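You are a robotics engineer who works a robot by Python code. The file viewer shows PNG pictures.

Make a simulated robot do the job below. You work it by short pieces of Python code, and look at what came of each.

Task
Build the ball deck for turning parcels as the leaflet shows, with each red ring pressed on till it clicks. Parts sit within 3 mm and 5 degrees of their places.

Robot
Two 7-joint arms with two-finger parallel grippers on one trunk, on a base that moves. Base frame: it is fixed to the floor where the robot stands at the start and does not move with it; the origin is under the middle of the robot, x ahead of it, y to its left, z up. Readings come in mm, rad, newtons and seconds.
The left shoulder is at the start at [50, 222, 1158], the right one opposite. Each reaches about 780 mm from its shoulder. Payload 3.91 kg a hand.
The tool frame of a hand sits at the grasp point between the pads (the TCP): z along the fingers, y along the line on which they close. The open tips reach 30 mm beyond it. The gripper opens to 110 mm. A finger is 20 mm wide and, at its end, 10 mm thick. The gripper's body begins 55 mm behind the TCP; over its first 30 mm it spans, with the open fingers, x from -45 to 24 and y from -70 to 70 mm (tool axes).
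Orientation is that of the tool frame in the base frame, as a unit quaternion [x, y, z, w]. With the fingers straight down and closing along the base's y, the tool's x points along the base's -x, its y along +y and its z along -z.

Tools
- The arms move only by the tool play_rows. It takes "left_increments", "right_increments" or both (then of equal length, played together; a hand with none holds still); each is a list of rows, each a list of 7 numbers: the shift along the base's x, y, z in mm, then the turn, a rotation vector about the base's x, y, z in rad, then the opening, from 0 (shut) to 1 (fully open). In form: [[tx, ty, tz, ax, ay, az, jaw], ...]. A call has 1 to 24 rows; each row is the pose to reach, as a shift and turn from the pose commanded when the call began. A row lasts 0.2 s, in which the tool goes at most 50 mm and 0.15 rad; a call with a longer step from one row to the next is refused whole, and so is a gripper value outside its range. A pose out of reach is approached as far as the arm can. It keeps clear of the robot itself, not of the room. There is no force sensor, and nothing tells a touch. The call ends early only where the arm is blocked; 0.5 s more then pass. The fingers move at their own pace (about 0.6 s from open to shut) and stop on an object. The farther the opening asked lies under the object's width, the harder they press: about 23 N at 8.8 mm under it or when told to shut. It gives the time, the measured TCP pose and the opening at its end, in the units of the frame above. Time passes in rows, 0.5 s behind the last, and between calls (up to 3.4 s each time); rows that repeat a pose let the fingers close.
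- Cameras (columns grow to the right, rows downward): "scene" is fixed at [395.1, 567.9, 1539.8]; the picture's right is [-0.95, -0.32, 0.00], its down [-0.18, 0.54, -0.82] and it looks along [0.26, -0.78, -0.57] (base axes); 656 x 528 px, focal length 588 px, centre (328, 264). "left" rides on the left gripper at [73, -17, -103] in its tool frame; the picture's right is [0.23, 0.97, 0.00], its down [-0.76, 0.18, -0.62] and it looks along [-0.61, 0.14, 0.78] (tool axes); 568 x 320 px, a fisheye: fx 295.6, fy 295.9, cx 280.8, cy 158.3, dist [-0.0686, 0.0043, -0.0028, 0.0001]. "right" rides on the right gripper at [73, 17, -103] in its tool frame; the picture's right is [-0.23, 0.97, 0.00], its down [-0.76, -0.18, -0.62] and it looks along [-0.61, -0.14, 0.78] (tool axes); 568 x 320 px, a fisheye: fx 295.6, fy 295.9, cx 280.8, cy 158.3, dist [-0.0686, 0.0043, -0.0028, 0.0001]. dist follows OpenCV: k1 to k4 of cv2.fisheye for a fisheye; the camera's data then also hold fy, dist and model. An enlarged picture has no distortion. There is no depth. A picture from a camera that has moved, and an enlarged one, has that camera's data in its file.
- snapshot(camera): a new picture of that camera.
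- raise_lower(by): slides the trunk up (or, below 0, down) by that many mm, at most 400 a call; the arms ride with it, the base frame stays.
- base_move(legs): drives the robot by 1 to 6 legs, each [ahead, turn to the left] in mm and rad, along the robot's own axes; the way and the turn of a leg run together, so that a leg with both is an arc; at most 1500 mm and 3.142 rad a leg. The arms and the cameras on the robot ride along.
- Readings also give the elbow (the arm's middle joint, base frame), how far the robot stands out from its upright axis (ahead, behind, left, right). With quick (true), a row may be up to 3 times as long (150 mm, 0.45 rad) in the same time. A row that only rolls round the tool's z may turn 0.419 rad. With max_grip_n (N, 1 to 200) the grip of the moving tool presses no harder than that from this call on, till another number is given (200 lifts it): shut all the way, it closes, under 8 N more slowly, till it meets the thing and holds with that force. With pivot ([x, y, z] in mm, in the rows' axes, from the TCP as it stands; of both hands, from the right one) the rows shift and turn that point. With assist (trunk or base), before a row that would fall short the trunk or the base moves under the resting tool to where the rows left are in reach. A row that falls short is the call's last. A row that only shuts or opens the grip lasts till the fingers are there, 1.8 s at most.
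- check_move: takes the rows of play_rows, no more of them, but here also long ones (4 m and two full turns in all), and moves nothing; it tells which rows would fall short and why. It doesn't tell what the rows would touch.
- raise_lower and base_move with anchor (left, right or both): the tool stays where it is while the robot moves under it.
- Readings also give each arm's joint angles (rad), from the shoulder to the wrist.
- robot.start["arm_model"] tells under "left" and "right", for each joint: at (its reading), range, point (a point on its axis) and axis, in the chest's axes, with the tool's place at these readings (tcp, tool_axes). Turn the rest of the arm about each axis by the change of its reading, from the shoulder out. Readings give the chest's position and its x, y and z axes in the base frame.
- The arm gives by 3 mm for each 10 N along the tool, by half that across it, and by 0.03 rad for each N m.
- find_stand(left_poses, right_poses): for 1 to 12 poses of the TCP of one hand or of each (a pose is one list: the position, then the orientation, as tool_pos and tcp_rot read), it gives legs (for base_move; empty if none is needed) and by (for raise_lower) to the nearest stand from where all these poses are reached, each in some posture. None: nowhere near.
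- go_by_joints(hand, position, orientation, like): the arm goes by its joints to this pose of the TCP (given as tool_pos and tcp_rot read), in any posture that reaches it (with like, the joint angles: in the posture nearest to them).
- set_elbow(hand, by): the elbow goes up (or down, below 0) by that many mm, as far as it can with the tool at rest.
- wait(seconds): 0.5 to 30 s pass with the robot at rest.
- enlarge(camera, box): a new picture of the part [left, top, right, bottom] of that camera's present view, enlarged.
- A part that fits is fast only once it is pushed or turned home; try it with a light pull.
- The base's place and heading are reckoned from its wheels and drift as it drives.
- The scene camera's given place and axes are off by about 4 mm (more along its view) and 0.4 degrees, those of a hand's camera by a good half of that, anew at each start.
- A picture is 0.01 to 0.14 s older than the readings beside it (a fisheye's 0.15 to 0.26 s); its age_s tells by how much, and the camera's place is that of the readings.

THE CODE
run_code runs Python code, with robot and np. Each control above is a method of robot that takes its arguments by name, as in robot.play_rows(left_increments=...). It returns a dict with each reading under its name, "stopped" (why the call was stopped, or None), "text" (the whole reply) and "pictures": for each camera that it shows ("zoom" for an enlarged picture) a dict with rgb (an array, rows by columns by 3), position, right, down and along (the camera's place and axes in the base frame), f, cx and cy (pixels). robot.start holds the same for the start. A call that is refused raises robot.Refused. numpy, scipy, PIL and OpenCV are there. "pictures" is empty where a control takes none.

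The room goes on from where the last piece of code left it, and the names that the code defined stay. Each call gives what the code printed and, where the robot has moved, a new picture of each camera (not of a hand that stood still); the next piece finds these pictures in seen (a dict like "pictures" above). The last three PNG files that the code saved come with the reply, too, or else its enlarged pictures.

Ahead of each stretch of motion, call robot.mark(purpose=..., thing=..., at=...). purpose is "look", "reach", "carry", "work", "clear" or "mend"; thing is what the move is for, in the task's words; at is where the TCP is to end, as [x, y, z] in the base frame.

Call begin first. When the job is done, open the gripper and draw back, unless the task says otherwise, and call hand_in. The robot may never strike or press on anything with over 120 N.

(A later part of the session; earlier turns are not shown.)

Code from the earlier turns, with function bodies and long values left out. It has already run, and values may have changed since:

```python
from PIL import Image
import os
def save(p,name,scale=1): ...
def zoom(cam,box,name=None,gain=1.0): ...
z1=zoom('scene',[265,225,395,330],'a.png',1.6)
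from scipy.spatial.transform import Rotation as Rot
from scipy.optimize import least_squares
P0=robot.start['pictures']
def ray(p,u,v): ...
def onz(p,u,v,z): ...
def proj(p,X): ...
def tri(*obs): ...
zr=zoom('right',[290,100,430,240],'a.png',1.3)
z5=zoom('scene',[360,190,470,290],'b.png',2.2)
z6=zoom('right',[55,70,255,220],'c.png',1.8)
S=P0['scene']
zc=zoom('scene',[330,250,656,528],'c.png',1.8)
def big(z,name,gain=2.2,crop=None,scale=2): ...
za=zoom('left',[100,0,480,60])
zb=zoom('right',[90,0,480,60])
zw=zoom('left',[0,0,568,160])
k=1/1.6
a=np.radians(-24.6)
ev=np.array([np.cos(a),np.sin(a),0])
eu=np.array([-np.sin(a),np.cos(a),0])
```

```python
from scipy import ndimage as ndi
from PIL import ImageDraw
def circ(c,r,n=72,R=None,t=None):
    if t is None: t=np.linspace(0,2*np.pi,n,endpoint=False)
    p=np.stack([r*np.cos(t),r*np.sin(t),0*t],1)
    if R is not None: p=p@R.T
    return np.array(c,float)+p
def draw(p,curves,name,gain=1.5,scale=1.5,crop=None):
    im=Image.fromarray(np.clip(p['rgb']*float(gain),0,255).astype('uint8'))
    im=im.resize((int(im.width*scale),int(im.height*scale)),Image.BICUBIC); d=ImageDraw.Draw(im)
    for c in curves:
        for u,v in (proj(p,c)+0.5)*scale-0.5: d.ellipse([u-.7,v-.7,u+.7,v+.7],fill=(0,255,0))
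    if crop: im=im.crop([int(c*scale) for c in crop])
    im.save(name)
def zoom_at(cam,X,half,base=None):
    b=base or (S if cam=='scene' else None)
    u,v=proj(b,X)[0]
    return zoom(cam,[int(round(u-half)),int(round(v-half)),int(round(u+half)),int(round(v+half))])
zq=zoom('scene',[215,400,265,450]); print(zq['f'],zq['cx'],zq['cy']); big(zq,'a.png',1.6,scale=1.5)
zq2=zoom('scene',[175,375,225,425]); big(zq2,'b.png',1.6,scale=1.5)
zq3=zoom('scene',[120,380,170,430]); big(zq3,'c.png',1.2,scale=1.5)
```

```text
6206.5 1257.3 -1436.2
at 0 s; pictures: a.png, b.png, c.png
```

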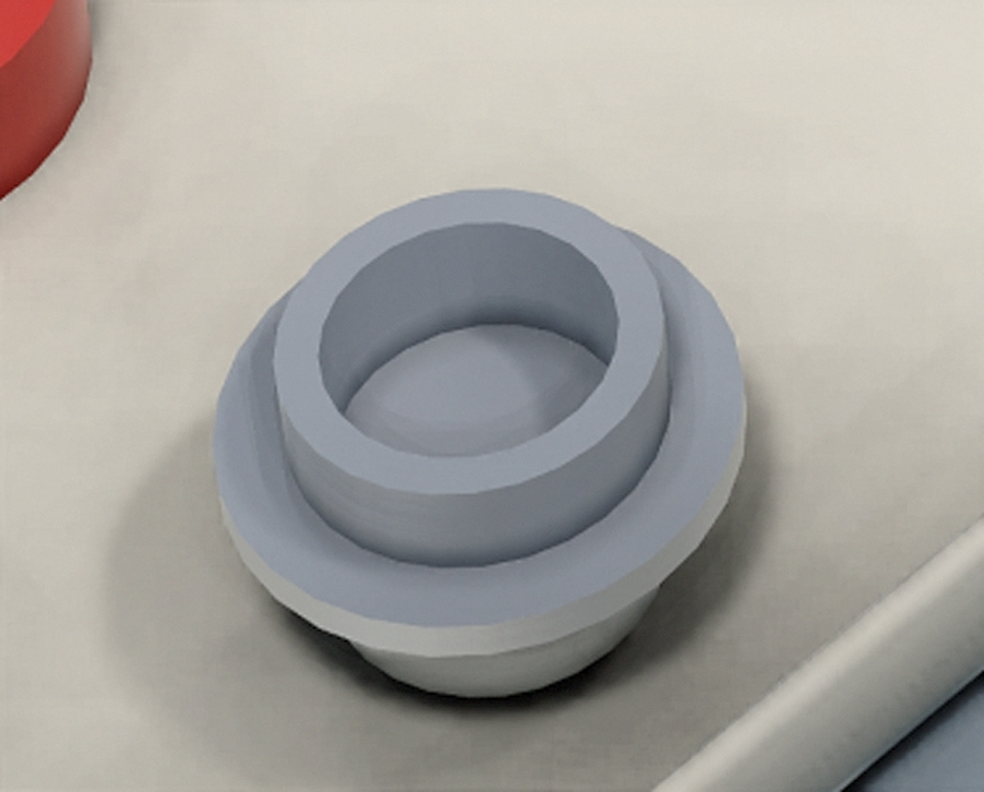

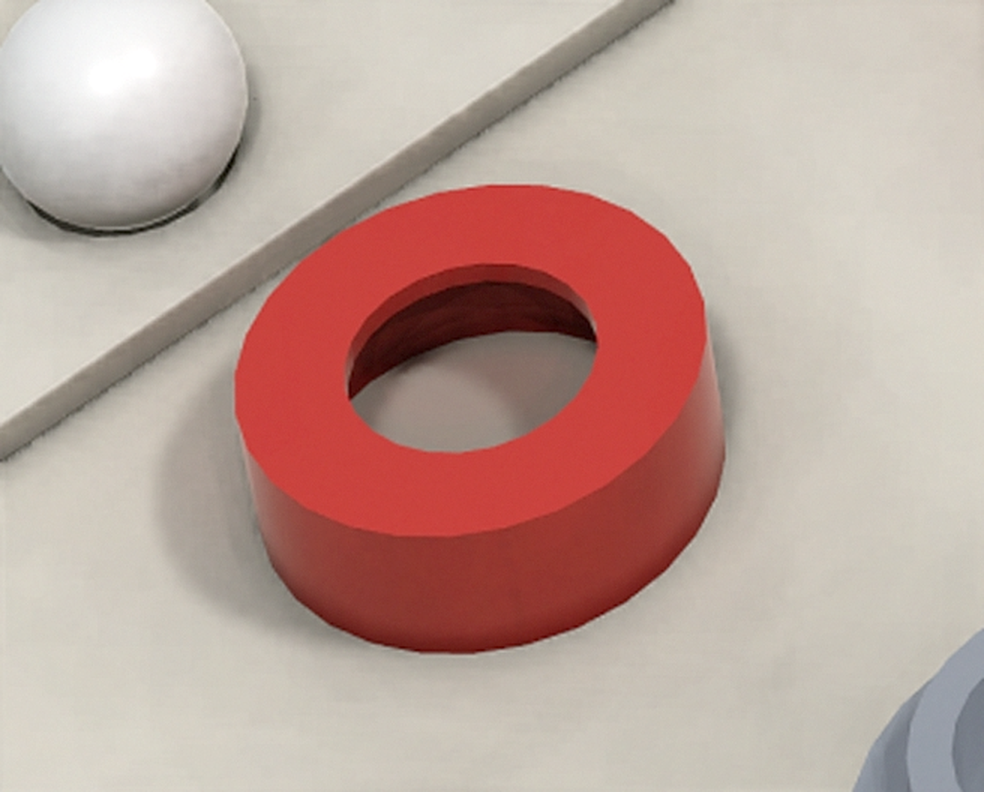

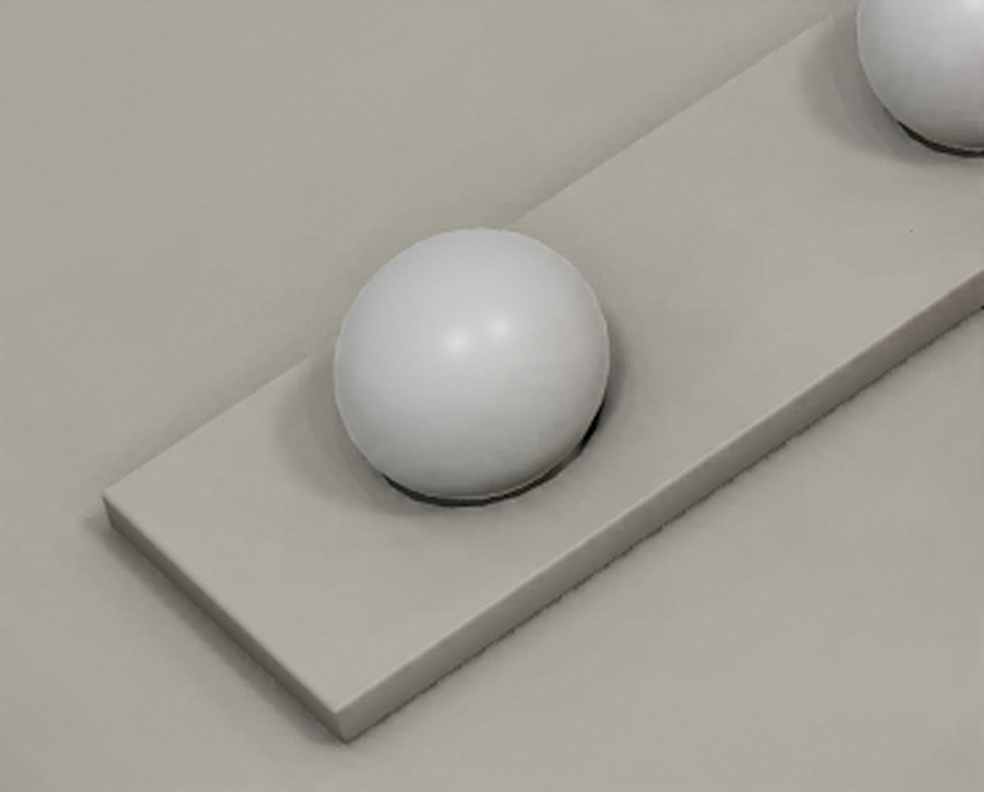

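```python
def px(pts,s): return [((u+.5)/s-.5,(v+.5)/s-.5) for u,v in pts]
def fitc(p,pts,z):
    X=np.array([onz(p,u,v,z)[:2] for u,v in pts])
    r=least_squares(lambda q:np.hypot(*(X-q[:2]).T)-q[2],[*X.mean(0),15])
    return r.x,np.abs(r.fun).max()
def fitz(p,pts,c,r=None,z0=850):
    def f(q):
        X=np.array([onz(p,u,v,q[0])[:2] for u,v in pts]); return np.hypot(*(X-c[:2]).T)-(q[1] if r is None else r)
    s=least_squares(f,[z0,15]); return s.x,np.abs(s.fun).max()
np.set_printoptions(precision=2)
co,e=fitc(zq,px([(274,365),(290,295),(370,222),(490,189),(600,216),(666,315),(640,400),(560,468),(440,493),(330,462)],1.5),872);print('cup rim out',co,e)
print('cup rim in',fitc(zq,px([(320,355),(360,272),(483,223),(580,250),(618,320),(590,396),(520,445),(440,457),(350,420)],1.5),872))
print('collar base',fitz(zq,px([(303,497),(360,549),(450,568),(560,546),(640,483),(668,430)],1.5),co,co[2]))
print('flange top',fitz(zq,px([(214,440),(245,342),(240,528),(320,597),(440,627),(570,605),(680,536),(744,395),(710,290),(640,235)],1.5),co))
print('flange bot',fitz(zq,px([(250,570),(350,637),(460,655),(570,634),(660,583),(725,510)],1.5),co))
print('floor',fitz(zq,px([(347,410),(400,355),(500,324),(570,337),(608,360)],1.5),co,13.4))
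for r_ in (12,13,14,15,16): print('stem bot',r_,fitz(zq,px([(352,642),(400,680),(480,697),(560,680),(630,630)],1.5),co,r_))
print('stem bot',fitz(zq,px([(352,642),(400,680),(480,697),(560,680),(630,630)],1.5),co))
ro,e=fitc(zq2,px([(235,390),(270,298),(370,217),(520,184),(640,212),(706,310),(670,415),(570,500),(420,537),(290,497)],1.5),858);print('ring',ro,e)
print('ring in',fitc(zq2,px([(346,378),(385,302),(490,264),(570,283),(598,335),(560,412),(450,453),(375,431)],1.5),858))
print('ring bot',fitz(zq2,px([(272,565),(340,628),(450,654),(570,630),(670,563),(722,475)],1.5),ro,ro[2]))
print('ring inner bot',fitz(zq2,px([(352,397),(420,355),(520,331),(594,340)],1.5),ro))
print('ring lip',fitz(zq2,px([(352,378),(400,313),(490,281),(570,300)],1.5),ro,11.9))
R_=[ray(zq3,*p)[1] for p in px([(334,370),(380,266),(480,228),(570,265),(609,355),(570,455),(460,497),(370,460)],1.5)]
n=np.linalg.lstsq(np.array(R_),np.ones(len(R_)),rcond=None)[0]; ca=1/np.linalg.norm(n); d=n*ca
D=(854-1539.8)/d[2]; print('ball',S['position']+d*D,2*D*np.sqrt(1-ca*ca))
print('hole',fitc(z5,[(269,235),(309,214),(350,236),(310,257),(281,221),(339,251)],868))
print('small',fitc(z5,[(187,282),(201,275),(215,282),(201,290)],868),fitc(z5,[(388,384),(402,376),(417,384),(403,392)],868))
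# rails
for nm,pp in [('r1',[(106,152),(135,137),(424,287),(397,306)]),('r2',[(189,102),(216,89),(504,231),(478,250)])]:
    print(nm,[onz(z1,*p,900) for p in pp])
print(tri((z1,397,306),(zr,168,390)), tri((z1,504,231),(zr,84,370)),tri((z1,478,250),(zr,123,372)))
print('holder',tri((z1,528,312),(zr,66,290)),tri((z1,391,410),(zr,229,313)),tri((z1,526,351),(zr,66,266)),tri((z1,390,449),(zr,224,288)))
```

```text
cup rim out [694.54  74.17  17.55] 0.21276567215866393
cup rim in (array([694.59,  74.1 ,  13.41]), np.float64(0.07937931402650733))
collar base (array([861.94,  15.  ]), np.float64(0.17596926906565002))
flange top (array([862.02,  24.02]), np.float64(0.21948069680267324))
flange bot (array([858.56,  24.33]), np.float64(0.1841646100695442))
floor (array([858.27,  15.  ]), np.float64(0.4392220931126829))
stem bot 12 (array([836.28,  15.  ]), np.float64(2.3438909863437267))
stem bot 13 (array([837.77,  15.  ]), np.float64(1.5466583355505286))
stem bot 14 (array([839.29,  15.  ]), np.float64(0.8546813921560759))
stem bot 15 (array([840.82,  15.  ]), np.float64(0.2609854496767401))
stem bot 16 (array([842.35,  15.  ]), np.float64(0.24576262279578742))
stem bot (array([841.44,  15.4 ]), np.float64(0.12479361305135228))
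ring [778.95  40.95  22.36] 0.535598054874189
ring in (array([778.71,  41.06,  12.05]), np.float64(0.21707661561863212))
ring bot (array([841.27,  15.  ]), np.float64(0.1304493543657408))
ring inner bot (array([840.15,  19.36]), np.float64(0.11211373754582965))
ring lip (array([855.38,  15.  ]), np.float64(0.2919903908704313))
ball [855.26  74.09 854.  ] 25.31093446797437
hole (array([ 563.45, -508.62,   16.22]), np.float64(0.841378329286611))
small (array([ 597.35, -460.15,    5.56]), np.float64(0.03579575819152314)) (array([ 508.29, -414.98,    5.43]), np.float64(0.07375188175133918))
r1 [array([ 772.  , -305.62,  900.  ]), array([ 765.15, -318.91,  900.  ]), array([ 630.09, -260.62,  900.  ]), array([ 636.01, -246.6 ,  900.  ])]
r2 [array([ 753.92, -349.  ,  900.  ]), array([ 747.01, -361.32,  900.  ]), array([ 611.88, -303.48,  900.  ]), array([ 617.76, -288.82,  900.  ])]
(array([ 645.4 , -270.41,  885.65]), [4.48, 4.48]) (array([ 613.38, -306.46,  899.15]), [1.41, 1.41]) (array([ 618.57, -290.13,  899.83]), [0.85, 0.85])
holder (array([ 602.57, -309.89,  859.65]), [0.17, 0.17]) (array([ 634.69, -237.25,  859.39]), [0.14, 0.14]) (array([ 602.48, -308.48,  842.34]), [0.22, 0.22]) (array([ 634.52, -236.17,  841.94]), [0.06, 0.06])
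at 0 s; pictures: none, as the robot has not moved
```

```python
AM=robot.start['arm_model']
def fk(q,h='right',full=False):
    m=AM[h]; R=np.eye(3); t=np.zeros(3); pts=[];axs=[]
    for i in range(7):
        p=np.array(m['point'][i]); a=np.array(m['axis'][i]); a=a/np.linalg.norm(a)
        pts.append(R@p+t); axs.append(R@a)
        Ri=Rot.from_rotvec(a*(q[i]-m['at'][i])).as_matrix()
        t=t+R@(p-Ri@p); R=R@Ri
    P=R@np.array(m['tcp'])+t; Rt=R@np.array(m['tool_axes']).T
    return (P,Rt,np.array(pts),np.array(axs)) if full else (P,Rt)
def ik(P,Rt,q0,h='right',it=60,mar=0.03):
    q=np.array(q0,float); lo,hi=np.array(AM[h]['range']).T
    for _ in range(it):
        p,R,pts,axs=fk(q,h,True)
        e=np.r_[P-p,300*Rot.from_matrix(Rt@R.T).as_rotvec()]
        if np.linalg.norm(e)<0.2: break
        J=np.r_[np.cross(axs,p-pts).T,300*axs.T]
        w=np.ones(7)
        for _2 in range(3):
            Jw=J*w; dq=w*(Jw.T@np.linalg.solve(Jw@Jw.T+100*np.eye(6),e))
            bad=((q+dq>hi-mar)&(dq>0))|((q+dq<lo+mar)&(dq<0))
            if not (bad&(w>0)).any(): break
            w[bad]=0
        dq*=min(1,0.3/np.abs(dq).max()); q=np.clip(q+dq,lo+mar,hi-mar)
    return q,np.linalg.norm(e)
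def Rdown(yaw):  # yaw: direction in which the camera looks (tool -x)
    return Rot.from_euler('z',yaw).as_matrix()@np.diag([-1.,1,-1])
a=np.radians(-23.3); ev=np.array([np.cos(a),np.sin(a),0]); eu=np.array([-np.sin(a),np.cos(a),0])
cups0=[onz(S,*p,872) for p in [(93,339),(152,303),(210,314),(340,339),(239,422),(179,441)]]
rings0=[onz(S,*p,858) for p in [(224,277),(270,264),(324,314),(302,373),(250,372),(199,398)]]
balls0=[onz(S,*p,854) for p in [(143,403),(176,381),(206,361),(234,343),(260,325),(284,309)]]
rails0=[np.array([700.8,-283,900]),np.array([682.6,-325.7,900])]
pc0=np.array([490.6,-557.5,868]); pa=np.radians(-26.6); pv=np.array([np.cos(pa),np.sin(pa),0]); pu=np.array([-np.sin(pa),np.cos(pa),0])
holes0=[pc0+pv*i*42+pu*j*76 for j in (1,0,-1) for i in (1,-1)]
slots0=[pc0+pu*j*134 for j in (1,-1)]
vu=lambda p:np.array([p[:2]@ev[:2],p[:2]@eu[:2]]).round()
for n,L in [('cups',cups0),('rings',rings0),('balls',balls0),('rails',rails0),('holes',holes0),('slots',slots0)]: print(n,[vu(p) for p in L])
for p in [(655,209.7),(598.8,81.2),(455.7,-251.5),(278.6,-666.7),(413.9,-347.6)]: print(vu(np.array(p)))
print('leaflet', [vu(onz(S,*p,838)) for p in [(376,239),(306,211),(440,201)]], vu(tri((S,429,64),(S,429,64.001))[0]) if 0 else '')
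# max horizontal reach
for dz in (0,-40,-80,-110):
  for r in range(520,620,5):
    q,e=ik(np.array([50+r*.7,-222-r*.714,890-1158-dz]),Rdown(-.8),AM['right']['at'],it=200)
    if e>1: break
  print(dz,r,q)
```

```text
cups [array([924., 389.]), array([932., 267.]), array([829., 217.]), array([614., 114.]), array([607., 343.]), array([644., 421.])]
rings [array([912., 117.]), array([877.,  26.]), array([689.,  70.]), array([617., 203.]), array([681., 257.]), array([698., 346.])]
balls [array([757., 407.]), array([757., 346.]), array([757., 286.]), array([756., 227.]), array([757., 165.]), array([757., 105.])]
rails [array([756.,  17.]), array([756., -29.])]
holes [array([ 717., -245.]), array([ 634., -240.]), array([ 713., -320.]), array([ 629., -316.]), array([ 709., -396.]), array([ 625., -391.])]
slots [array([ 679., -184.]), array([ 663., -452.])]
[519. 452.]
[518. 311.]
[518. -51.]
[ 520. -502.]
[ 518. -156.]
leaflet [array([ 793., -218.]), array([ 995., -205.]), array([ 783., -461.])] 
0 525 [-0.63  1.89  0.06  1.32 -1.13  1.02 -2.59]
-40 560 [-0.65  1.98  0.07  1.21 -1.02  1.07 -2.67]
-80 575 [-0.91  2.14  0.2   0.89 -0.78  1.2  -2.81]
-110 575 [-1.09  2.24  0.23  0.59 -0.61  1.38 -2.97]
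at 0 s; pictures: none, as the robot has not moved
```

```python
st=robot.start
def stand(h,margin,us):
    hr=np.radians(h)
    ext=max(190*np.cos(hr)+155*abs(np.sin(hr)),115*np.cos(hr)+215*abs(np.sin(hr)))
    vc=518-ext-margin; uc=us-(222*np.cos(hr)+50*np.sin(hr))
    return vc*ev+uc*eu, a+hr
def torobot(p,c,H):
    return Rot.from_euler('z',-H).apply(np.array(p)-c)
def chk(seq,cur,Rcur,hand='left'):
    rows=[[*(p-cur),*Rot.from_matrix(R@Rcur.T).as_rotvec(),0.5] for p,R in seq]
    return robot.check_move(**{hand+'_increments':np.array(rows).tolist()})
cur=np.array(st['left_tool_pos']); Rcur=Rot.from_quat(st['left_tcp_rot']).as_matrix()
for h,mg,us in [(-45,45,60),(-55,45,70),(-65,45,70)]:
    c,H=stand(h,mg,us); print('stand',h,c,np.degrees(H),vu(c))
    sh=c+Rot.from_euler('z',H).apply([50,222,0])
    for n,L in [('cups',cups0),('rings',rings0),('balls',balls0),('holes',holes0),('slots',slots0)]: print(n,[int(np.hypot(*(p-sh)[:2])) for p in L])
    R=Rdown(a-H)
    def T(p,z): q=torobot(p,c,H); q[2]=z; return (q,R)
    r=chk([T(pc0,980),T(cups0[0],960),T(cups0[0],893),T(cups0[0],960),T(holes0[0],960),T(holes0[0],903),T(cups0[3],960),T(cups0[3],893),T(slots0[1],960),T(slots0[1],915)],cur,Rcur)
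    print(r['text'])
zw=zoom('right',[0,0,200,320]); big(zw,'a.png',2,scale=1.6)
zs=zoom('scene',[450,0,656,330]); big(zs,'b.png',2,scale=1.6)
```

```text
stand -45 [ 185.99 -147.2     0.  ] -68.3 [229. -62.]
cups [600, 550, 436, 199, 338, 423]
rings [493, 456, 267, 242, 325, 397]
balls [482, 440, 404, 373, 351, 338]
holes [424, 367, 479, 429, 539, 495]
slots [354, 566]
left hand would fall short: row 2, 3, 4, 7, 8, 9 (row 2: the arm is stretched; short by 18.0 mm and 0.0 rad; another posture of the arm reaches the last pose; with assist the robot looks for a place from which the rows are in reach)
stand -55 [ 205.61 -106.38    0.  ] -78.3 [231. -16.]
cups [578, 528, 414, 177, 319, 405]
rings [472, 437, 247, 220, 303, 376]
balls [461, 419, 382, 351, 329, 317]
holes [418, 364, 475, 428, 537, 496]
slots [347, 566]
left hand would fall short: row 7, 8, 9 (row 7: joint 4 at its end (1 is at the shoulder); short by 123.0 mm and 0.0 rad; another posture of the arm reaches the last pose; with assist the robot looks for a place from which the rows are in reach)
stand -65 [219.32 -71.05   0.  ] -88.3 [230.  21.]
cups [569, 518, 404, 167, 314, 399]
rings [462, 427, 237, 212, 295, 369]
balls [454, 411, 373, 341, 319, 307]
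holes [411, 359, 469, 424, 532, 492]
slots [340, 563]
left hand would fall short: row 7, 8, 9 (row 7: joint 4 at its end (1 is at the shoulder); short by 138.0 mm and 0.0 rad; another posture of the arm reaches the last pose; with assist the robot looks for a place from which the rows are in reach)
at 0 s; pictures: scene, a.png, b.png
```

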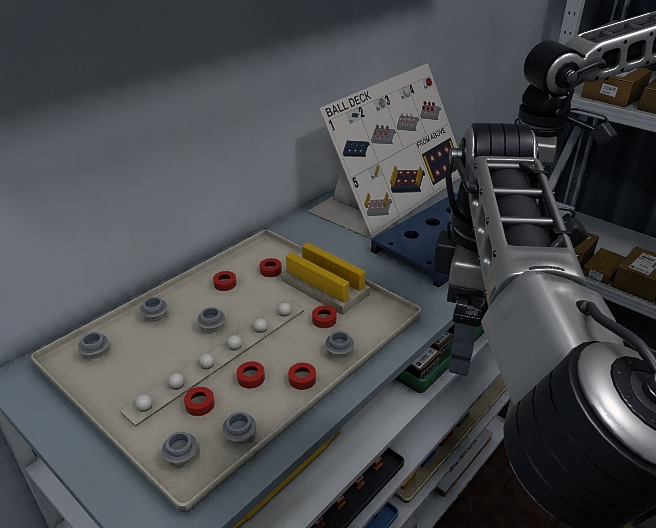

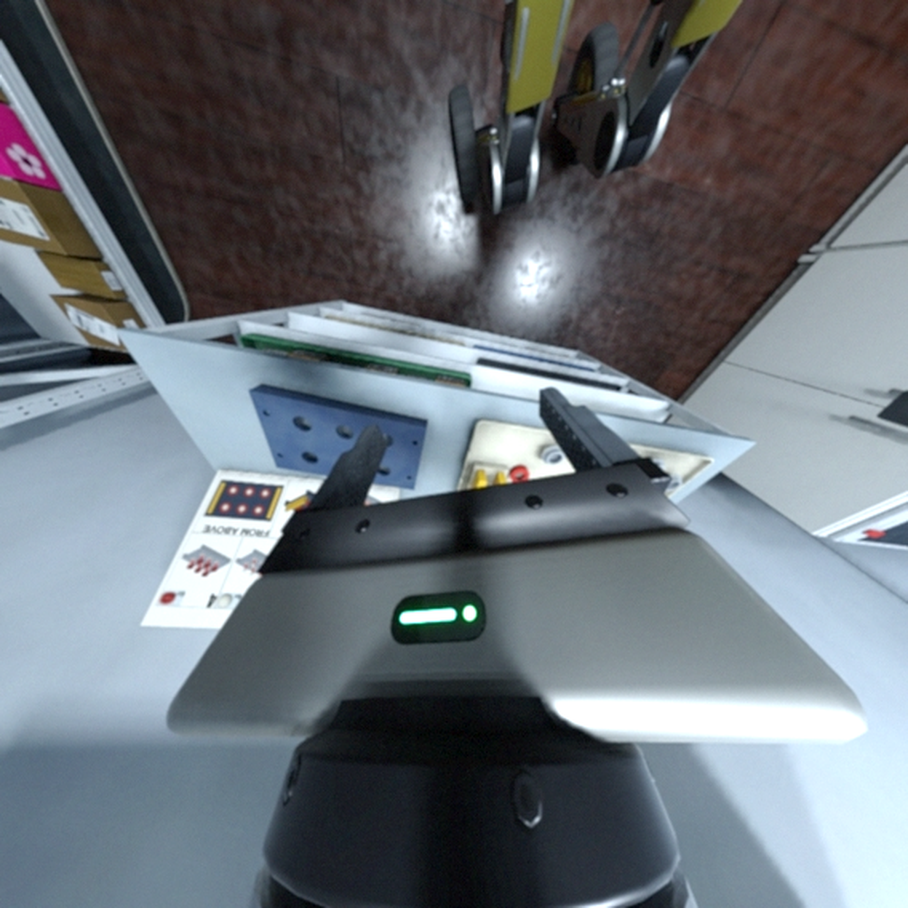

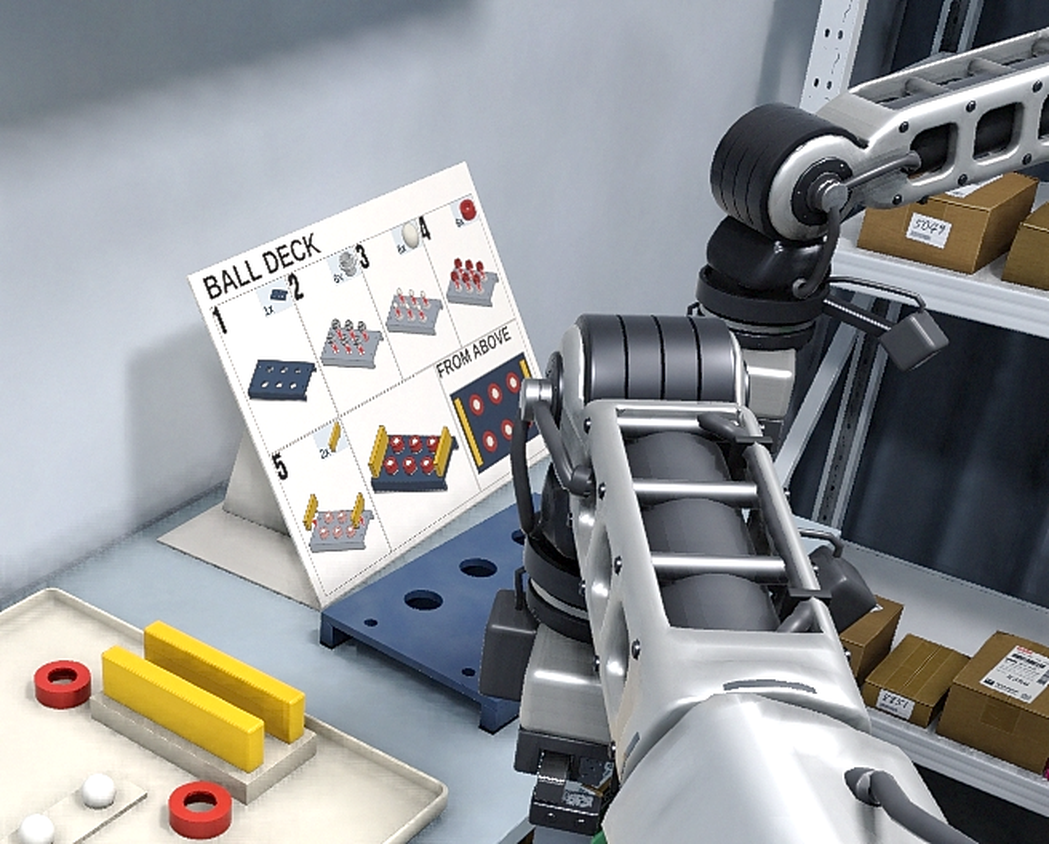

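```python
print('rack foot',[vu(onz(zw,u*k,v*k,0)) for u,v in [(30,0),(110,150),(185,300)]], 'table corner',vu(onz(zw,118*k,330*k,838)),vu(onz(zw,218*k,470*k,838)))
q=np.array(AM['left']['at'])
for q4 in (0.035,0.3,0.5,0.8,1.2,1.648,2.0,2.3,2.513):
    q[3]=q4; P,R,pts,axs=fk(q,'left',True); print(q4,np.linalg.norm(pts[5]-pts[1]).round(1),end='; ')
print()
for h,mg,us in [(-45,45,60),(-45,80,60),(-35,45,60)]:
    c,H=stand(h,mg,us); sh=c+Rot.from_euler('z',H).apply([50,222,0]); print('stand',h,vu(c),vu(sh))
    R=Rdown(a-H)
    def T(p,z): q=torobot(p,c,H); q[2]=z; return (q,R)
    mid=720*ev-50*eu
    for dz in (0,-70):
      for nm,p in [('cup3',cups0[3]),('ring3',rings0[3]),('ring2',rings0[2]),('cup4',cups0[4]),('cup5',cups0[5]),('cup1',cups0[1]),('cup0',cups0[0])]:
        r=chk([T(pc0,980+dz),T(mid,960+dz),T(p+ (ev*60 if vu(p)[0]<700 else 0),950+dz),T(p,930+dz),T(p,885+dz),T(p,930+dz),T(mid,960+dz),T(pc0,950+dz)],cur,Rcur)
        print(dz,nm,r['text'][:170])
```

```text
rack foot [array([  -18., -1381.]), array([  225., -1367.]), array([  646., -1365.])] table corner [ 518. -649.] [ 817. -647.]
0.035 586.2; 0.3 585.0; 0.5 577.2; 0.8 554.9; 1.2 505.9; 1.648 427.2; 2.0 350.1; 2.3 275.8; 2.513 219.2; 
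stand -45 [229. -62.] [421.  60.]
0 cup3 left hand would fall short: row 4, 5, 6 (row 4: joint 4 at its end (1 is at the shoulder); short by 21.0 mm and 0.0 rad; another posture of the arm reaches the last pose;
0 ring3 every row is in reach
0 ring2 every row is in reach
0 cup4 left hand would fall short: row 8 (row 8: joint 1, 2 at its end (1 is at the shoulder); short by 50.0 mm and 0.0 rad; another posture of the arm reaches the last pose; wi
0 cup5 every row is in reach
0 cup1 every row is in reach
0 cup0 left hand would fall short: row 3, 4, 5, 6 (row 3: the arm is stretched; short by 18.0 mm and 0.0 rad; another posture of the arm reaches the last pose; with assist the r
-70 cup3 every row is in reach
-70 ring3 every row is in reach
-70 ring2 every row is in reach
-70 cup4 every row is in reach
-70 cup5 every row is in reach
-70 cup1 every row is in reach
-70 cup0 left hand would fall short: row 3, 4, 5, 6 (row 3: the arm is stretched; short by 24.0 mm and 0.0 rad; another posture of the arm reaches the last pose; with assist the r
stand -45 [194. -62.] [386.  60.]
0 cup3 every row is in reach
0 ring3 every row is in reach
0 ring2 every row is in reach
0 cup4 every row is in reach
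0 cup5 every row is in reach
0 cup1 every row is in reach
0 cup0 left hand would fall short: row 3, 4, 5, 6, 7 (row 3: the arm is stretched; short by 55.0 mm and 0.0 rad; another posture of the arm reaches the last pose; with assist th
-70 cup3 every row is in reach
-70 ring3 every row is in reach
-70 ring2 every row is in reach
-70 cup4 every row is in reach
-70 cup5 every row is in reach
-70 cup1 left hand would fall short: row 3, 4, 5, 6 (row 3: the arm is stretched; short by 4.0 mm and 0.0 rad; another posture of the arm reaches the last pose; with assist the ro
-70 cup0 left hand would fall short: row 3, 4, 5, 6, 7 (row 3: the arm is stretched; short by 64.0 mm and 0.0 rad; another posture of the arm reaches the last pose; with assist th
stand -35 [228. -93.] [397.  60.]
0 cup3 every row is in reach
0 ring3 every row is in reach
0 ring2 every row is in reach
0 cup4 every row is in reach
0 cup5 every row is in reach
0 cup1 every row is in reach
0 cup0 left hand would fall short: row 3, 4, 5, 6 (row 3: the arm is stretched; short by 43.0 mm and 0.0 rad; another posture of the arm reaches the last pose; with assist the r
-70 cup3 every row is in reach
-70 ring3 every row is in reach
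-70 ring2 every row is in reach
-70 cup4 every row is in reach
-70 cup5 every row is in reach
-70 cup1 left hand would fall short: row 5 (row 5: joint 4 at its end (1 is at the shoulder); short by 21.0 mm and 0.0 rad; another posture of the arm reaches the last pose; with 
-70 cup0 left hand would fall short: row 3, 4, 5, 6, 7 (row 3: the arm is stretched; short by 51.0 mm and 0.0 rad; another posture of the arm reaches the last pose; with assist th
at 0 s; pictures: scene
```

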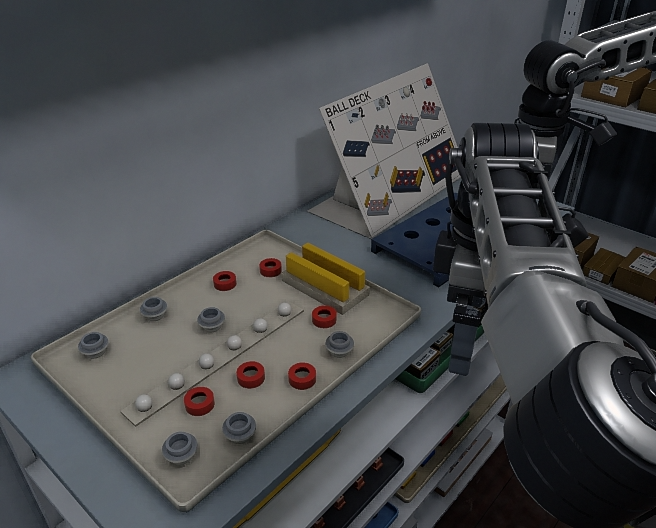

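```python
import time
def prep(p,sig=1.0):
    if '_g' not in p:
        g=np.sqrt(p['rgb'].astype(float)/255+0.01)*255
        p['_g']=np.stack([ndi.gaussian_filter(g[...,c],sig) for c in range(3)],-1)
    return p['_g']
def edges(p,X,Tn,w,thr=1.2):
    g=prep(p); uv=proj(p,X); t=proj(p,X+Tn*0.05)-uv; t/=np.linalg.norm(t,axis=1,keepdims=True)+1e-12
    n=np.stack([t[:,1],-t[:,0]],1); s=np.arange(-w-1,w+1.01,0.5)
    acc=0
    for o in (-1.5,0,1.5):
        Q=uv[:,None]+n[:,None]*s[None,:,None]+t[:,None]*o
        acc=acc+np.stack([ndi.map_coordinates(g[...,c],[Q[...,1],Q[...,0]],order=1,mode='nearest') for c in range(3)],-1)/3
    d=np.linalg.norm(acc[:,2:]-acc[:,:-2],axis=-1); ss=s[1:-1]
    lm=np.zeros_like(d,bool); lm[:,1:-1]=(d[:,1:-1]>=d[:,2:])&(d[:,1:-1]>=d[:,:-2])
    sc=np.minimum(d,12+0.1*d)*lm*np.exp(-0.5*(ss/(0.8*w))**2)
    i=np.clip(sc.argmax(1),1,len(ss)-2); r=np.arange(len(X))
    y0,y1,y2=d[r,i-1],d[r,i],d[r,i+1]; off=np.clip(0.5*(y0-y2)/np.minimum(y0-2*y1+y2,-1e-6),-1,1)*0.5
    E=uv+n*(ss[i]+off)[:,None]
    H,W=g.shape[:2]
    ok=(sc.max(1)>0)&(y1>thr)&(uv[:,0]>3)&(uv[:,0]<W-4)&(uv[:,1]>3)&(uv[:,1]<H-4)
    return E,n,ok
def efit(views,x0,ws=(14,8,4,2.5),prior=None,fs=0.7):
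    """views: list of (pic, fn) ; fn(x)->(points,tangents[,mask]); pic may be a function of x"""
    x=np.array(x0,float)
    for w in ws:
        O=[]
        for p,fn in views:
            m=fn(x); pp=p(x) if callable(p) else p
            E,n,ok=edges(pp,m[0],m[1],w)
            if len(m)>2: ok&=m[2]
            O.append((E,n,ok))
        def res(y):
            r=[((proj(p(y) if callable(p) else p,fn(y)[0])-E)*n).sum(1)[ok] for (p,fn),(E,n,ok) in zip(views,O)]
            if prior is not None: r.append(np.atleast_1d(prior(y)))
            return np.concatenate(r)
        s=least_squares(res,x,loss='cauchy',f_scale=max(fs,w/5)); x=s.x
    return x,dict(n=len(s.fun),inl=round(float((np.abs(s.fun)<1.0).mean()),2),med=round(float(np.median(np.abs(s.fun))),2))
TT=np.linspace(0,2*np.pi,96,endpoint=False)
def cir(c,r,R=np.eye(3),cam=None,half=None):
    n=np.stack([np.cos(TT),np.sin(TT),0*TT],1)@R.T; t=np.stack([-np.sin(TT),np.cos(TT),0*TT],1)@R.T
    X=np.array(c)+r*n; m=np.ones(len(TT),bool)
    if half is not None:
        d=np.array(cam)-np.array(c); d=d-R[:,2]*(d@R[:,2]); d/=np.linalg.norm(d); cs=n@d
        m=(cs>half[0])&(cs<=half[1])
    return X,t,m
def cat(L): return tuple(np.concatenate([l[i] for l in L]) for i in range(3))
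def Rt(ax,ay): return Rot.from_rotvec([ax,ay,0]).as_matrix()
def cup_m(c,cam,R=np.eye(3)):  # c: centre of the rim
    z=R[:,2]
    return cat([cir(c,17.5,R),cir(c,13.4,R),cir(c-10*z,24,R,cam,(-.4,1.1)),cir(c-13.2*z,24,R,cam,(.3,1.1)),cir(c-10*z,17.5,R,cam,(.3,1.1))])
def ring_m(c,cam,R=np.eye(3)):
    z=R[:,2]; return cat([cir(c,22.35,R),cir(c,12.0,R),cir(c-16.7*z,22.35,R,cam,(.3,1.1))])
def ball_m(c,cam,r=12.7):
    d=np.array(c)-cam; D=np.linalg.norm(d); d/=D; e=np.cross(d,[0,0,1.]); e/=np.linalg.norm(e)
    R=np.stack([e,np.cross(d,e),d],1); return cir(np.array(c)-d*r*r/D,r*np.sqrt(1-r*r/D/D),R)
def show(p,ms,name,gain=1.5,scale=1.3,crop=None):
    draw(p,[m[0][m[2]] if len(m)>2 else m[0] for m in ms],name,gain,scale,crop)
SC={}; tiles=[]
for nm,L,mod,zz in [('cup',cups0,cup_m,872),('ring',rings0,ring_m,858),('ball',balls0,ball_m,854)]:
    for i,p in enumerate(L):
        z=zoom_at('scene',p,50)
        x,info=efit([(z,lambda x:mod(np.r_[x[:2],zz],z['position']))],p[:2],ws=(14,14,8,4,2.5))
        SC[nm+str(i)]=np.r_[x,zz]; print(nm,i,x,info)
        show(z,[mod(SC[nm+str(i)],z['position'])],'t.png',scale=1,crop=(208,164,448,384)); tiles.append(np.array(Image.open('t.png')))
os.remove('t.png')
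Image.fromarray(np.vstack([np.hstack(tiles[i*6:i*6+6]) for i in range(3)])).save('a.png')
```

```text
cup 0 [1004.92   -7.39] {'n': 328, 'inl': 0.88, 'med': 0.13}
cup 1 [ 961.15 -124.13] {'n': 328, 'inl': 0.87, 'med': 0.13}
cup 2 [ 847.13 -130.06] {'n': 331, 'inl': 0.89, 'med': 0.13}
cup 3 [ 610.09 -140.83] {'n': 327, 'inl': 0.86, 'med': 0.14}
cup 4 [694.78  74.13] {'n': 330, 'inl': 0.88, 'med': 0.15}
cup 5 [758.25 132.75] {'n': 326, 'inl': 0.87, 'med': 0.16}
ring 0 [ 882.51 -252.15] {'n': 229, 'inl': 0.96, 'med': 0.16}
ring 1 [ 814.53 -322.51] {'n': 231, 'inl': 0.96, 'med': 0.15}
ring 2 [ 661.2  -210.01] {'n': 228, 'inl': 0.96, 'med': 0.21}
ring 3 [647.48 -58.9 ] {'n': 230, 'inl': 0.97, 'med': 0.19}
ring 4 [727.38 -35.25] {'n': 231, 'inl': 0.96, 'med': 0.16}
ring 5 [778.99  41.05] {'n': 228, 'inl': 0.96, 'med': 0.17}
ball 0 [855.37  74.11] {'n': 96, 'inl': 1.0, 'med': 0.12}
ball 1 [831.41  18.94] {'n': 95, 'inl': 0.97, 'med': 0.14}
ball 2 [807.51 -36.27] {'n': 95, 'inl': 0.99, 'med': 0.18}
ball 3 [783.53 -91.5 ] {'n': 95, 'inl': 0.88, 'med': 0.2}
ball 4 [ 759.6  -146.73] {'n': 94, 'inl': 0.85, 'med': 0.23}
ball 5 [ 735.52 -201.8 ] {'n': 92, 'inl': 0.76, 'med': 0.37}
at 0 s; pictures: a.png
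```

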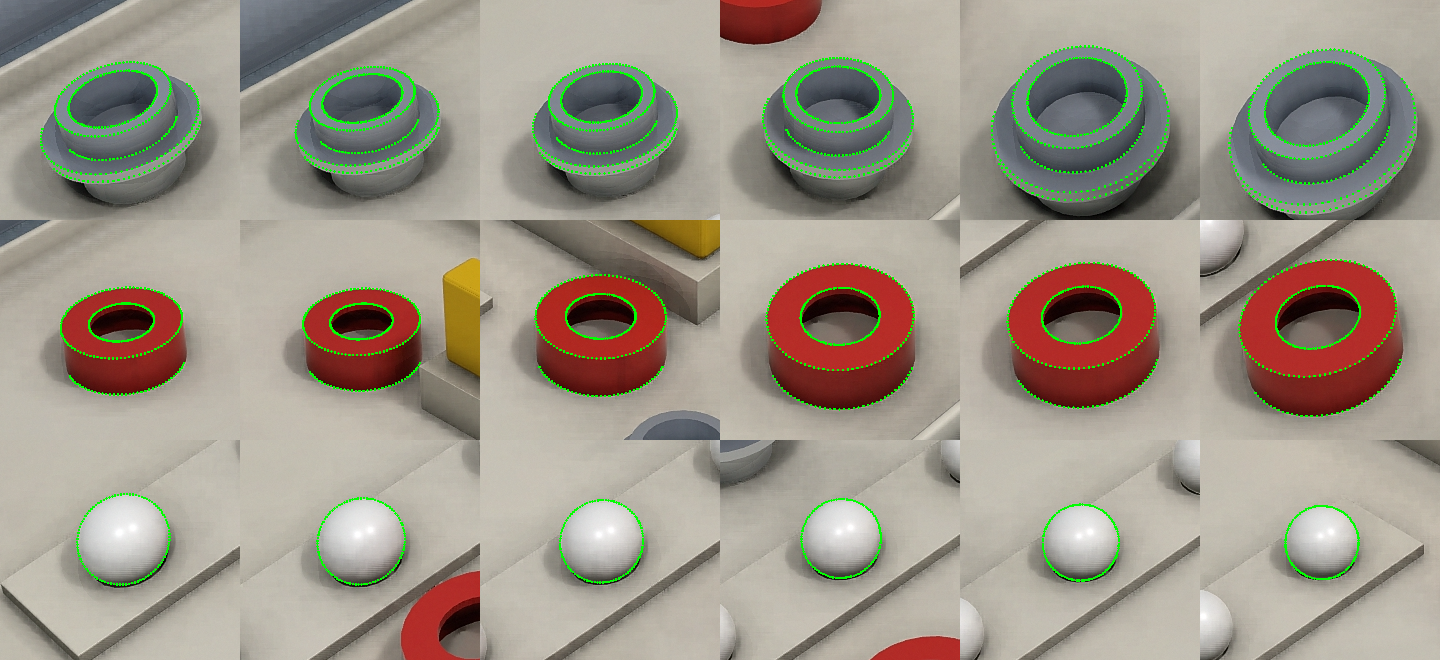

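```python
def pose(r,h='left'): return np.array(r[h+'_tool_pos'],float),Rot.from_quat(r[h+'_tcp_rot']).as_matrix()
P,R=pose(robot.start)
L0=P0['left']
print(R.T@(L0['position']-P), R.T@L0['right'],R.T@L0['down'],R.T@L0['along'])
fa=zoom('left',[130,70,200,170]); fb=zoom('left',[360,115,440,215])
def fing(P,R,s,w):
    pts=[]
    for t in np.linspace(0,1,30):
        pts+= [[-10+20*t,s*w/2,30],[10,s*w/2,30-60*t],[-10,s*w/2,30-60*t],[10,s*(w/2+10*t),30]]
    return P+np.array(pts)@R.T
draw(fa,[fing(P,R,-1,110)],'a.png',3,1.6); draw(fb,[fing(P,R,1,110)],'b.png',3,1.6)
```

```text
[  72.9  -16.  -101.4] [0.23 0.97 0.  ] [-0.76  0.18 -0.62] [-0.61  0.14  0.78]
at 0 s; pictures: a.png, b.png
```

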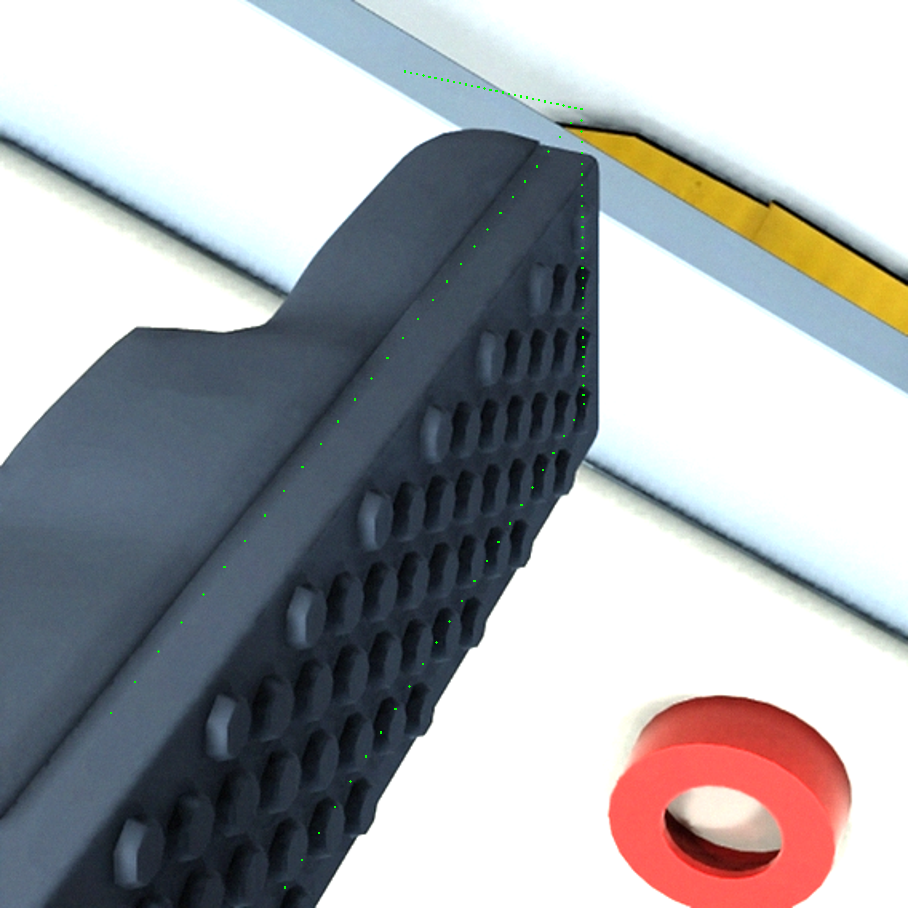

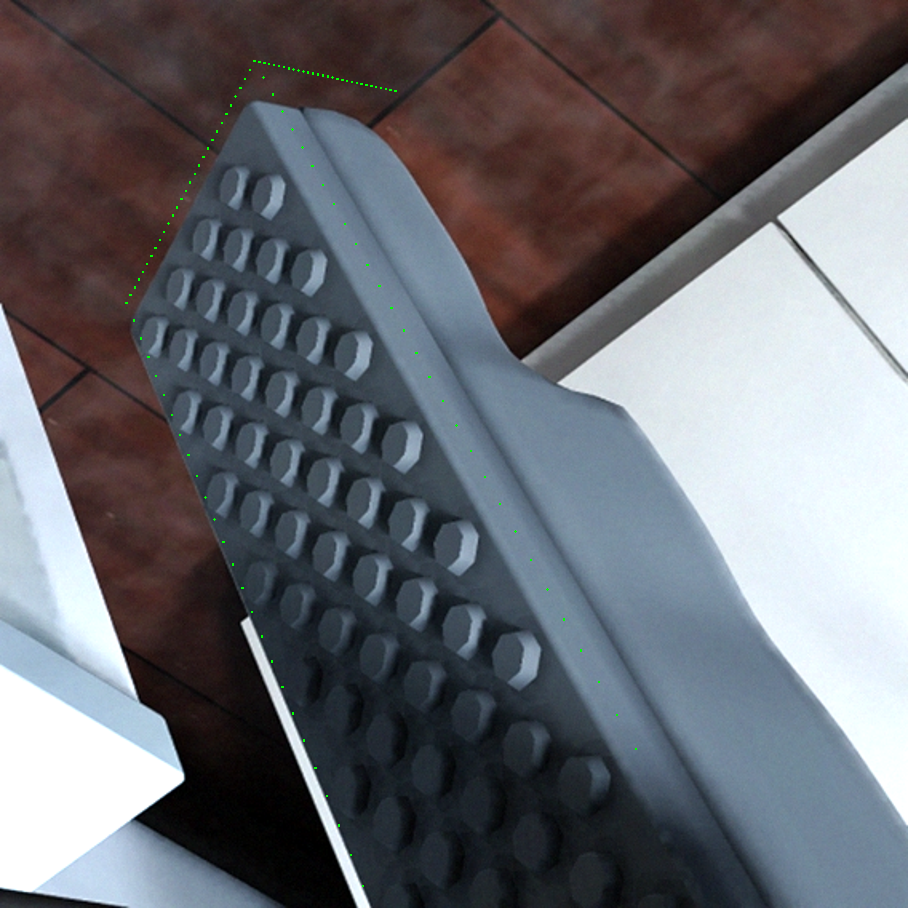

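```python
Rc0=R.T@np.stack([L0['right'],L0['down'],L0['along']],1); U,_,V=np.linalg.svd(Rc0); Rc0=U@V
def cam_tool(p,t,Rc):
    q={k_:v for k_,v in p.items() if k_!='_g'}; q.update(position=np.array(t),right=Rc[:,0],down=Rc[:,1],along=Rc[:,2]); return q
FOBS=[(fa,px([(599,159)],1.6)[0],[10,-55,30]),(fa,px([(599,438)],1.6)[0],[-10,-55,30]),(fb,px([(252,98)],1.6)[0],[10,55,30]),(fb,px([(130,326)],1.6)[0],[-10,55,30])]
def f(x):
    return np.concatenate([proj(cam_tool(p,x[:3],Rc0),np.array(X)*[x[3]/10,1,1])[0]-uv for p,uv,X in FOBS])
s=least_squares(f,[73,-17,-103,10]); print(s.x,s.fun)
# drive plan
tgt=213*ev-72*eu; Hf=a+np.radians(-45)
def drive(legs,x=np.array([-3.8,1.0,0])):
    x=x.copy()
    for d,t in legs:
        ch=d*np.sinc(t/2/np.pi); x[:2]+=ch*np.array([np.cos(x[2]+t/2),np.sin(x[2]+t/2)]); x[2]+=t
    return x
s=least_squares(lambda y:drive([(y[0],y[1]),(y[2],Hf-y[1])])[:2]-tgt[:2]+0*y[0],[70,-.65,160],method='trf'); print(s.x,drive([(s.x[0],s.x[1]),(s.x[2],Hf-s.x[1])]),tgt,Hf)
legs=[[s.x[0],s.x[1]],[s.x[2],Hf-s.x[1]]]
# clearance on the way
fp=np.array([[190,155],[190,-155],[115,215],[115,-215],[-115,215],[-293,200],[0,260]])
for fr in np.linspace(0,2,11):
    l=[(legs[0][0]*min(fr,1),legs[0][1]*min(fr,1)),(legs[1][0]*max(fr-1,0),legs[1][1]*max(fr-1,0))]
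    x=drive(l); Rz=Rot.from_euler('z',x[2]).as_matrix()[:2,:2]; print(round(518-((fp@Rz.T+x[:2])@ev[:2]).max()),end=' ')
```

```text
[  75.24  -17.05 -101.24    9.64] [ 0.07 -1.27  0.56 -1.74 -0.28  1.41 -0.39  1.89]
[ 75.19  -0.62 165.53] [ 167.15 -150.38   -1.19] [ 167.15 -150.38    0.  ] -1.192059879112127
286 282 281 283 260 229 186 148 113 85 61
at 0 s; pictures: none, as the robot has not moved
```

```python
robot.mark(purpose='reach',thing='the bench with the ball deck parts',at=[346,-511,1120])
r=robot.base_move(legs=[[75.2,-0.62],[165.5,float(Hf+0.62)]])
print(r['text']); last=r
```

```text
time: 4.0
left_tool_pos: [349.7, -517.9, 1118.5]
left_tcp_rot: [0.565, 0.825, 0.0, 0.0]
left_grip_width: 110.1
left_joint angles: [1.965, 0.349, -1.559, 1.648, 1.953, -1.686, 1.323]
left_elbow: [570.7, -338.5, 1268.7]
right_tool_pos: [22.4, -595.1, 1111.9]
right_tcp_rot: [0.565, 0.825, 0.0, 0.0]
right_grip_width: 109.9
right_joint angles: [-0.216, 2.264, 0.384, 2.016, -0.915, 1.375, -2.548]
right_elbow: [-202.4, -420.4, 1343.6]
trunk travel left (down, up): [-400.0, 82.0]
robot x, y, heading: [174.3, -155.3, -1.199]
stands out: [447.0, 293.0, 360.0, 521.0]
chest position: [172.9, -156.1, 1157.4]
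chest axes: [[0.361, -0.9326, -0.0001], [0.9326, 0.361, 0.0001], [-0.0001, -0.0002, 1.0]]
at 4 s; pictures: scene, right, left
```

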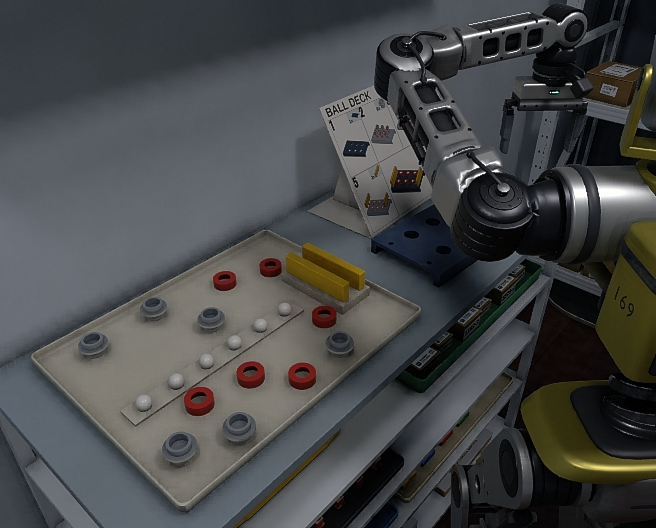

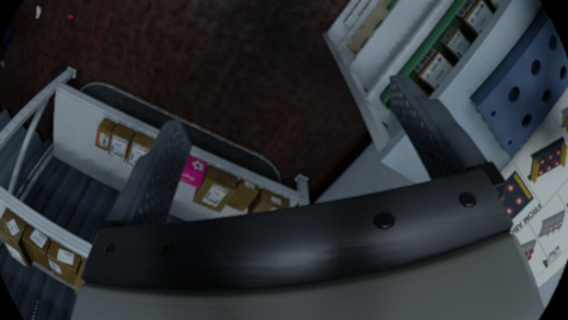

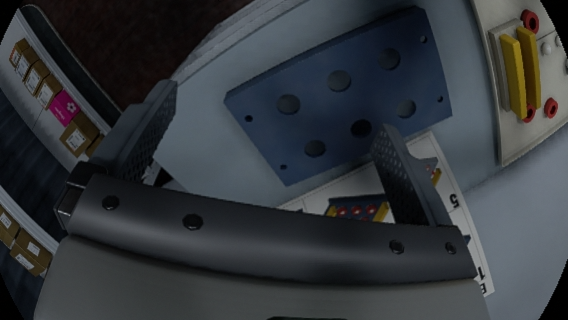

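```python
L1=seen['left']; P1,R1=pose(last); print(R1.T@(L1['position']-P1), {k_:v for k_,v in L1.items() if k_!='rgb'})
v1a=zoom('left',[215,0,460,190]); big(v1a,'a.png',2.2,scale=1.7)
v1b=zoom('left',[470,0,568,130]); big(v1b,'b.png',1.3,scale=1.5)
s1=zoom('scene',[360,190,490,295]); big(s1,'c.png',2.2,scale=1.5)
for p in [(289,104),(339,81),(388,58),(315,148),(361,128),(405,108),(248,119),(283,167),(423,40),(441,99)]: print(onz(L1,*p,868),end=' ')
```

```text
[  74.99  -16.94 -103.6 ] {'position': array([ 306.8, -454.1, 1222.1]), 'right': array([0.83, 0.56, 0.  ]), 'down': array([ 0.44, -0.65,  0.62]), 'along': array([ 0.35, -0.52, -0.78]), 'f': 295.6, 'cx': 280.8, 'cy': 158.3, 'fy': 295.9, 'dist': array([-0.07,  0.  , -0.  ,  0.  ]), 'model': 'fisheye', 'age_s': 0.2}
[ 422.5  -603.81  868.  ] [ 456.27 -537.09  868.  ] [ 487.68 -469.41  868.  ] [ 497.55 -642.46  868.  ] [ 531.32 -574.72  868.  ] [ 563.13 -508.08  868.  ] [ 388.62 -655.42  868.  ] [ 478.99 -700.17  868.  ] [ 509.16 -415.09  868.  ] [ 601.08 -457.77  868.  ]
at 4 s; pictures: a.png, b.png, c.png
```

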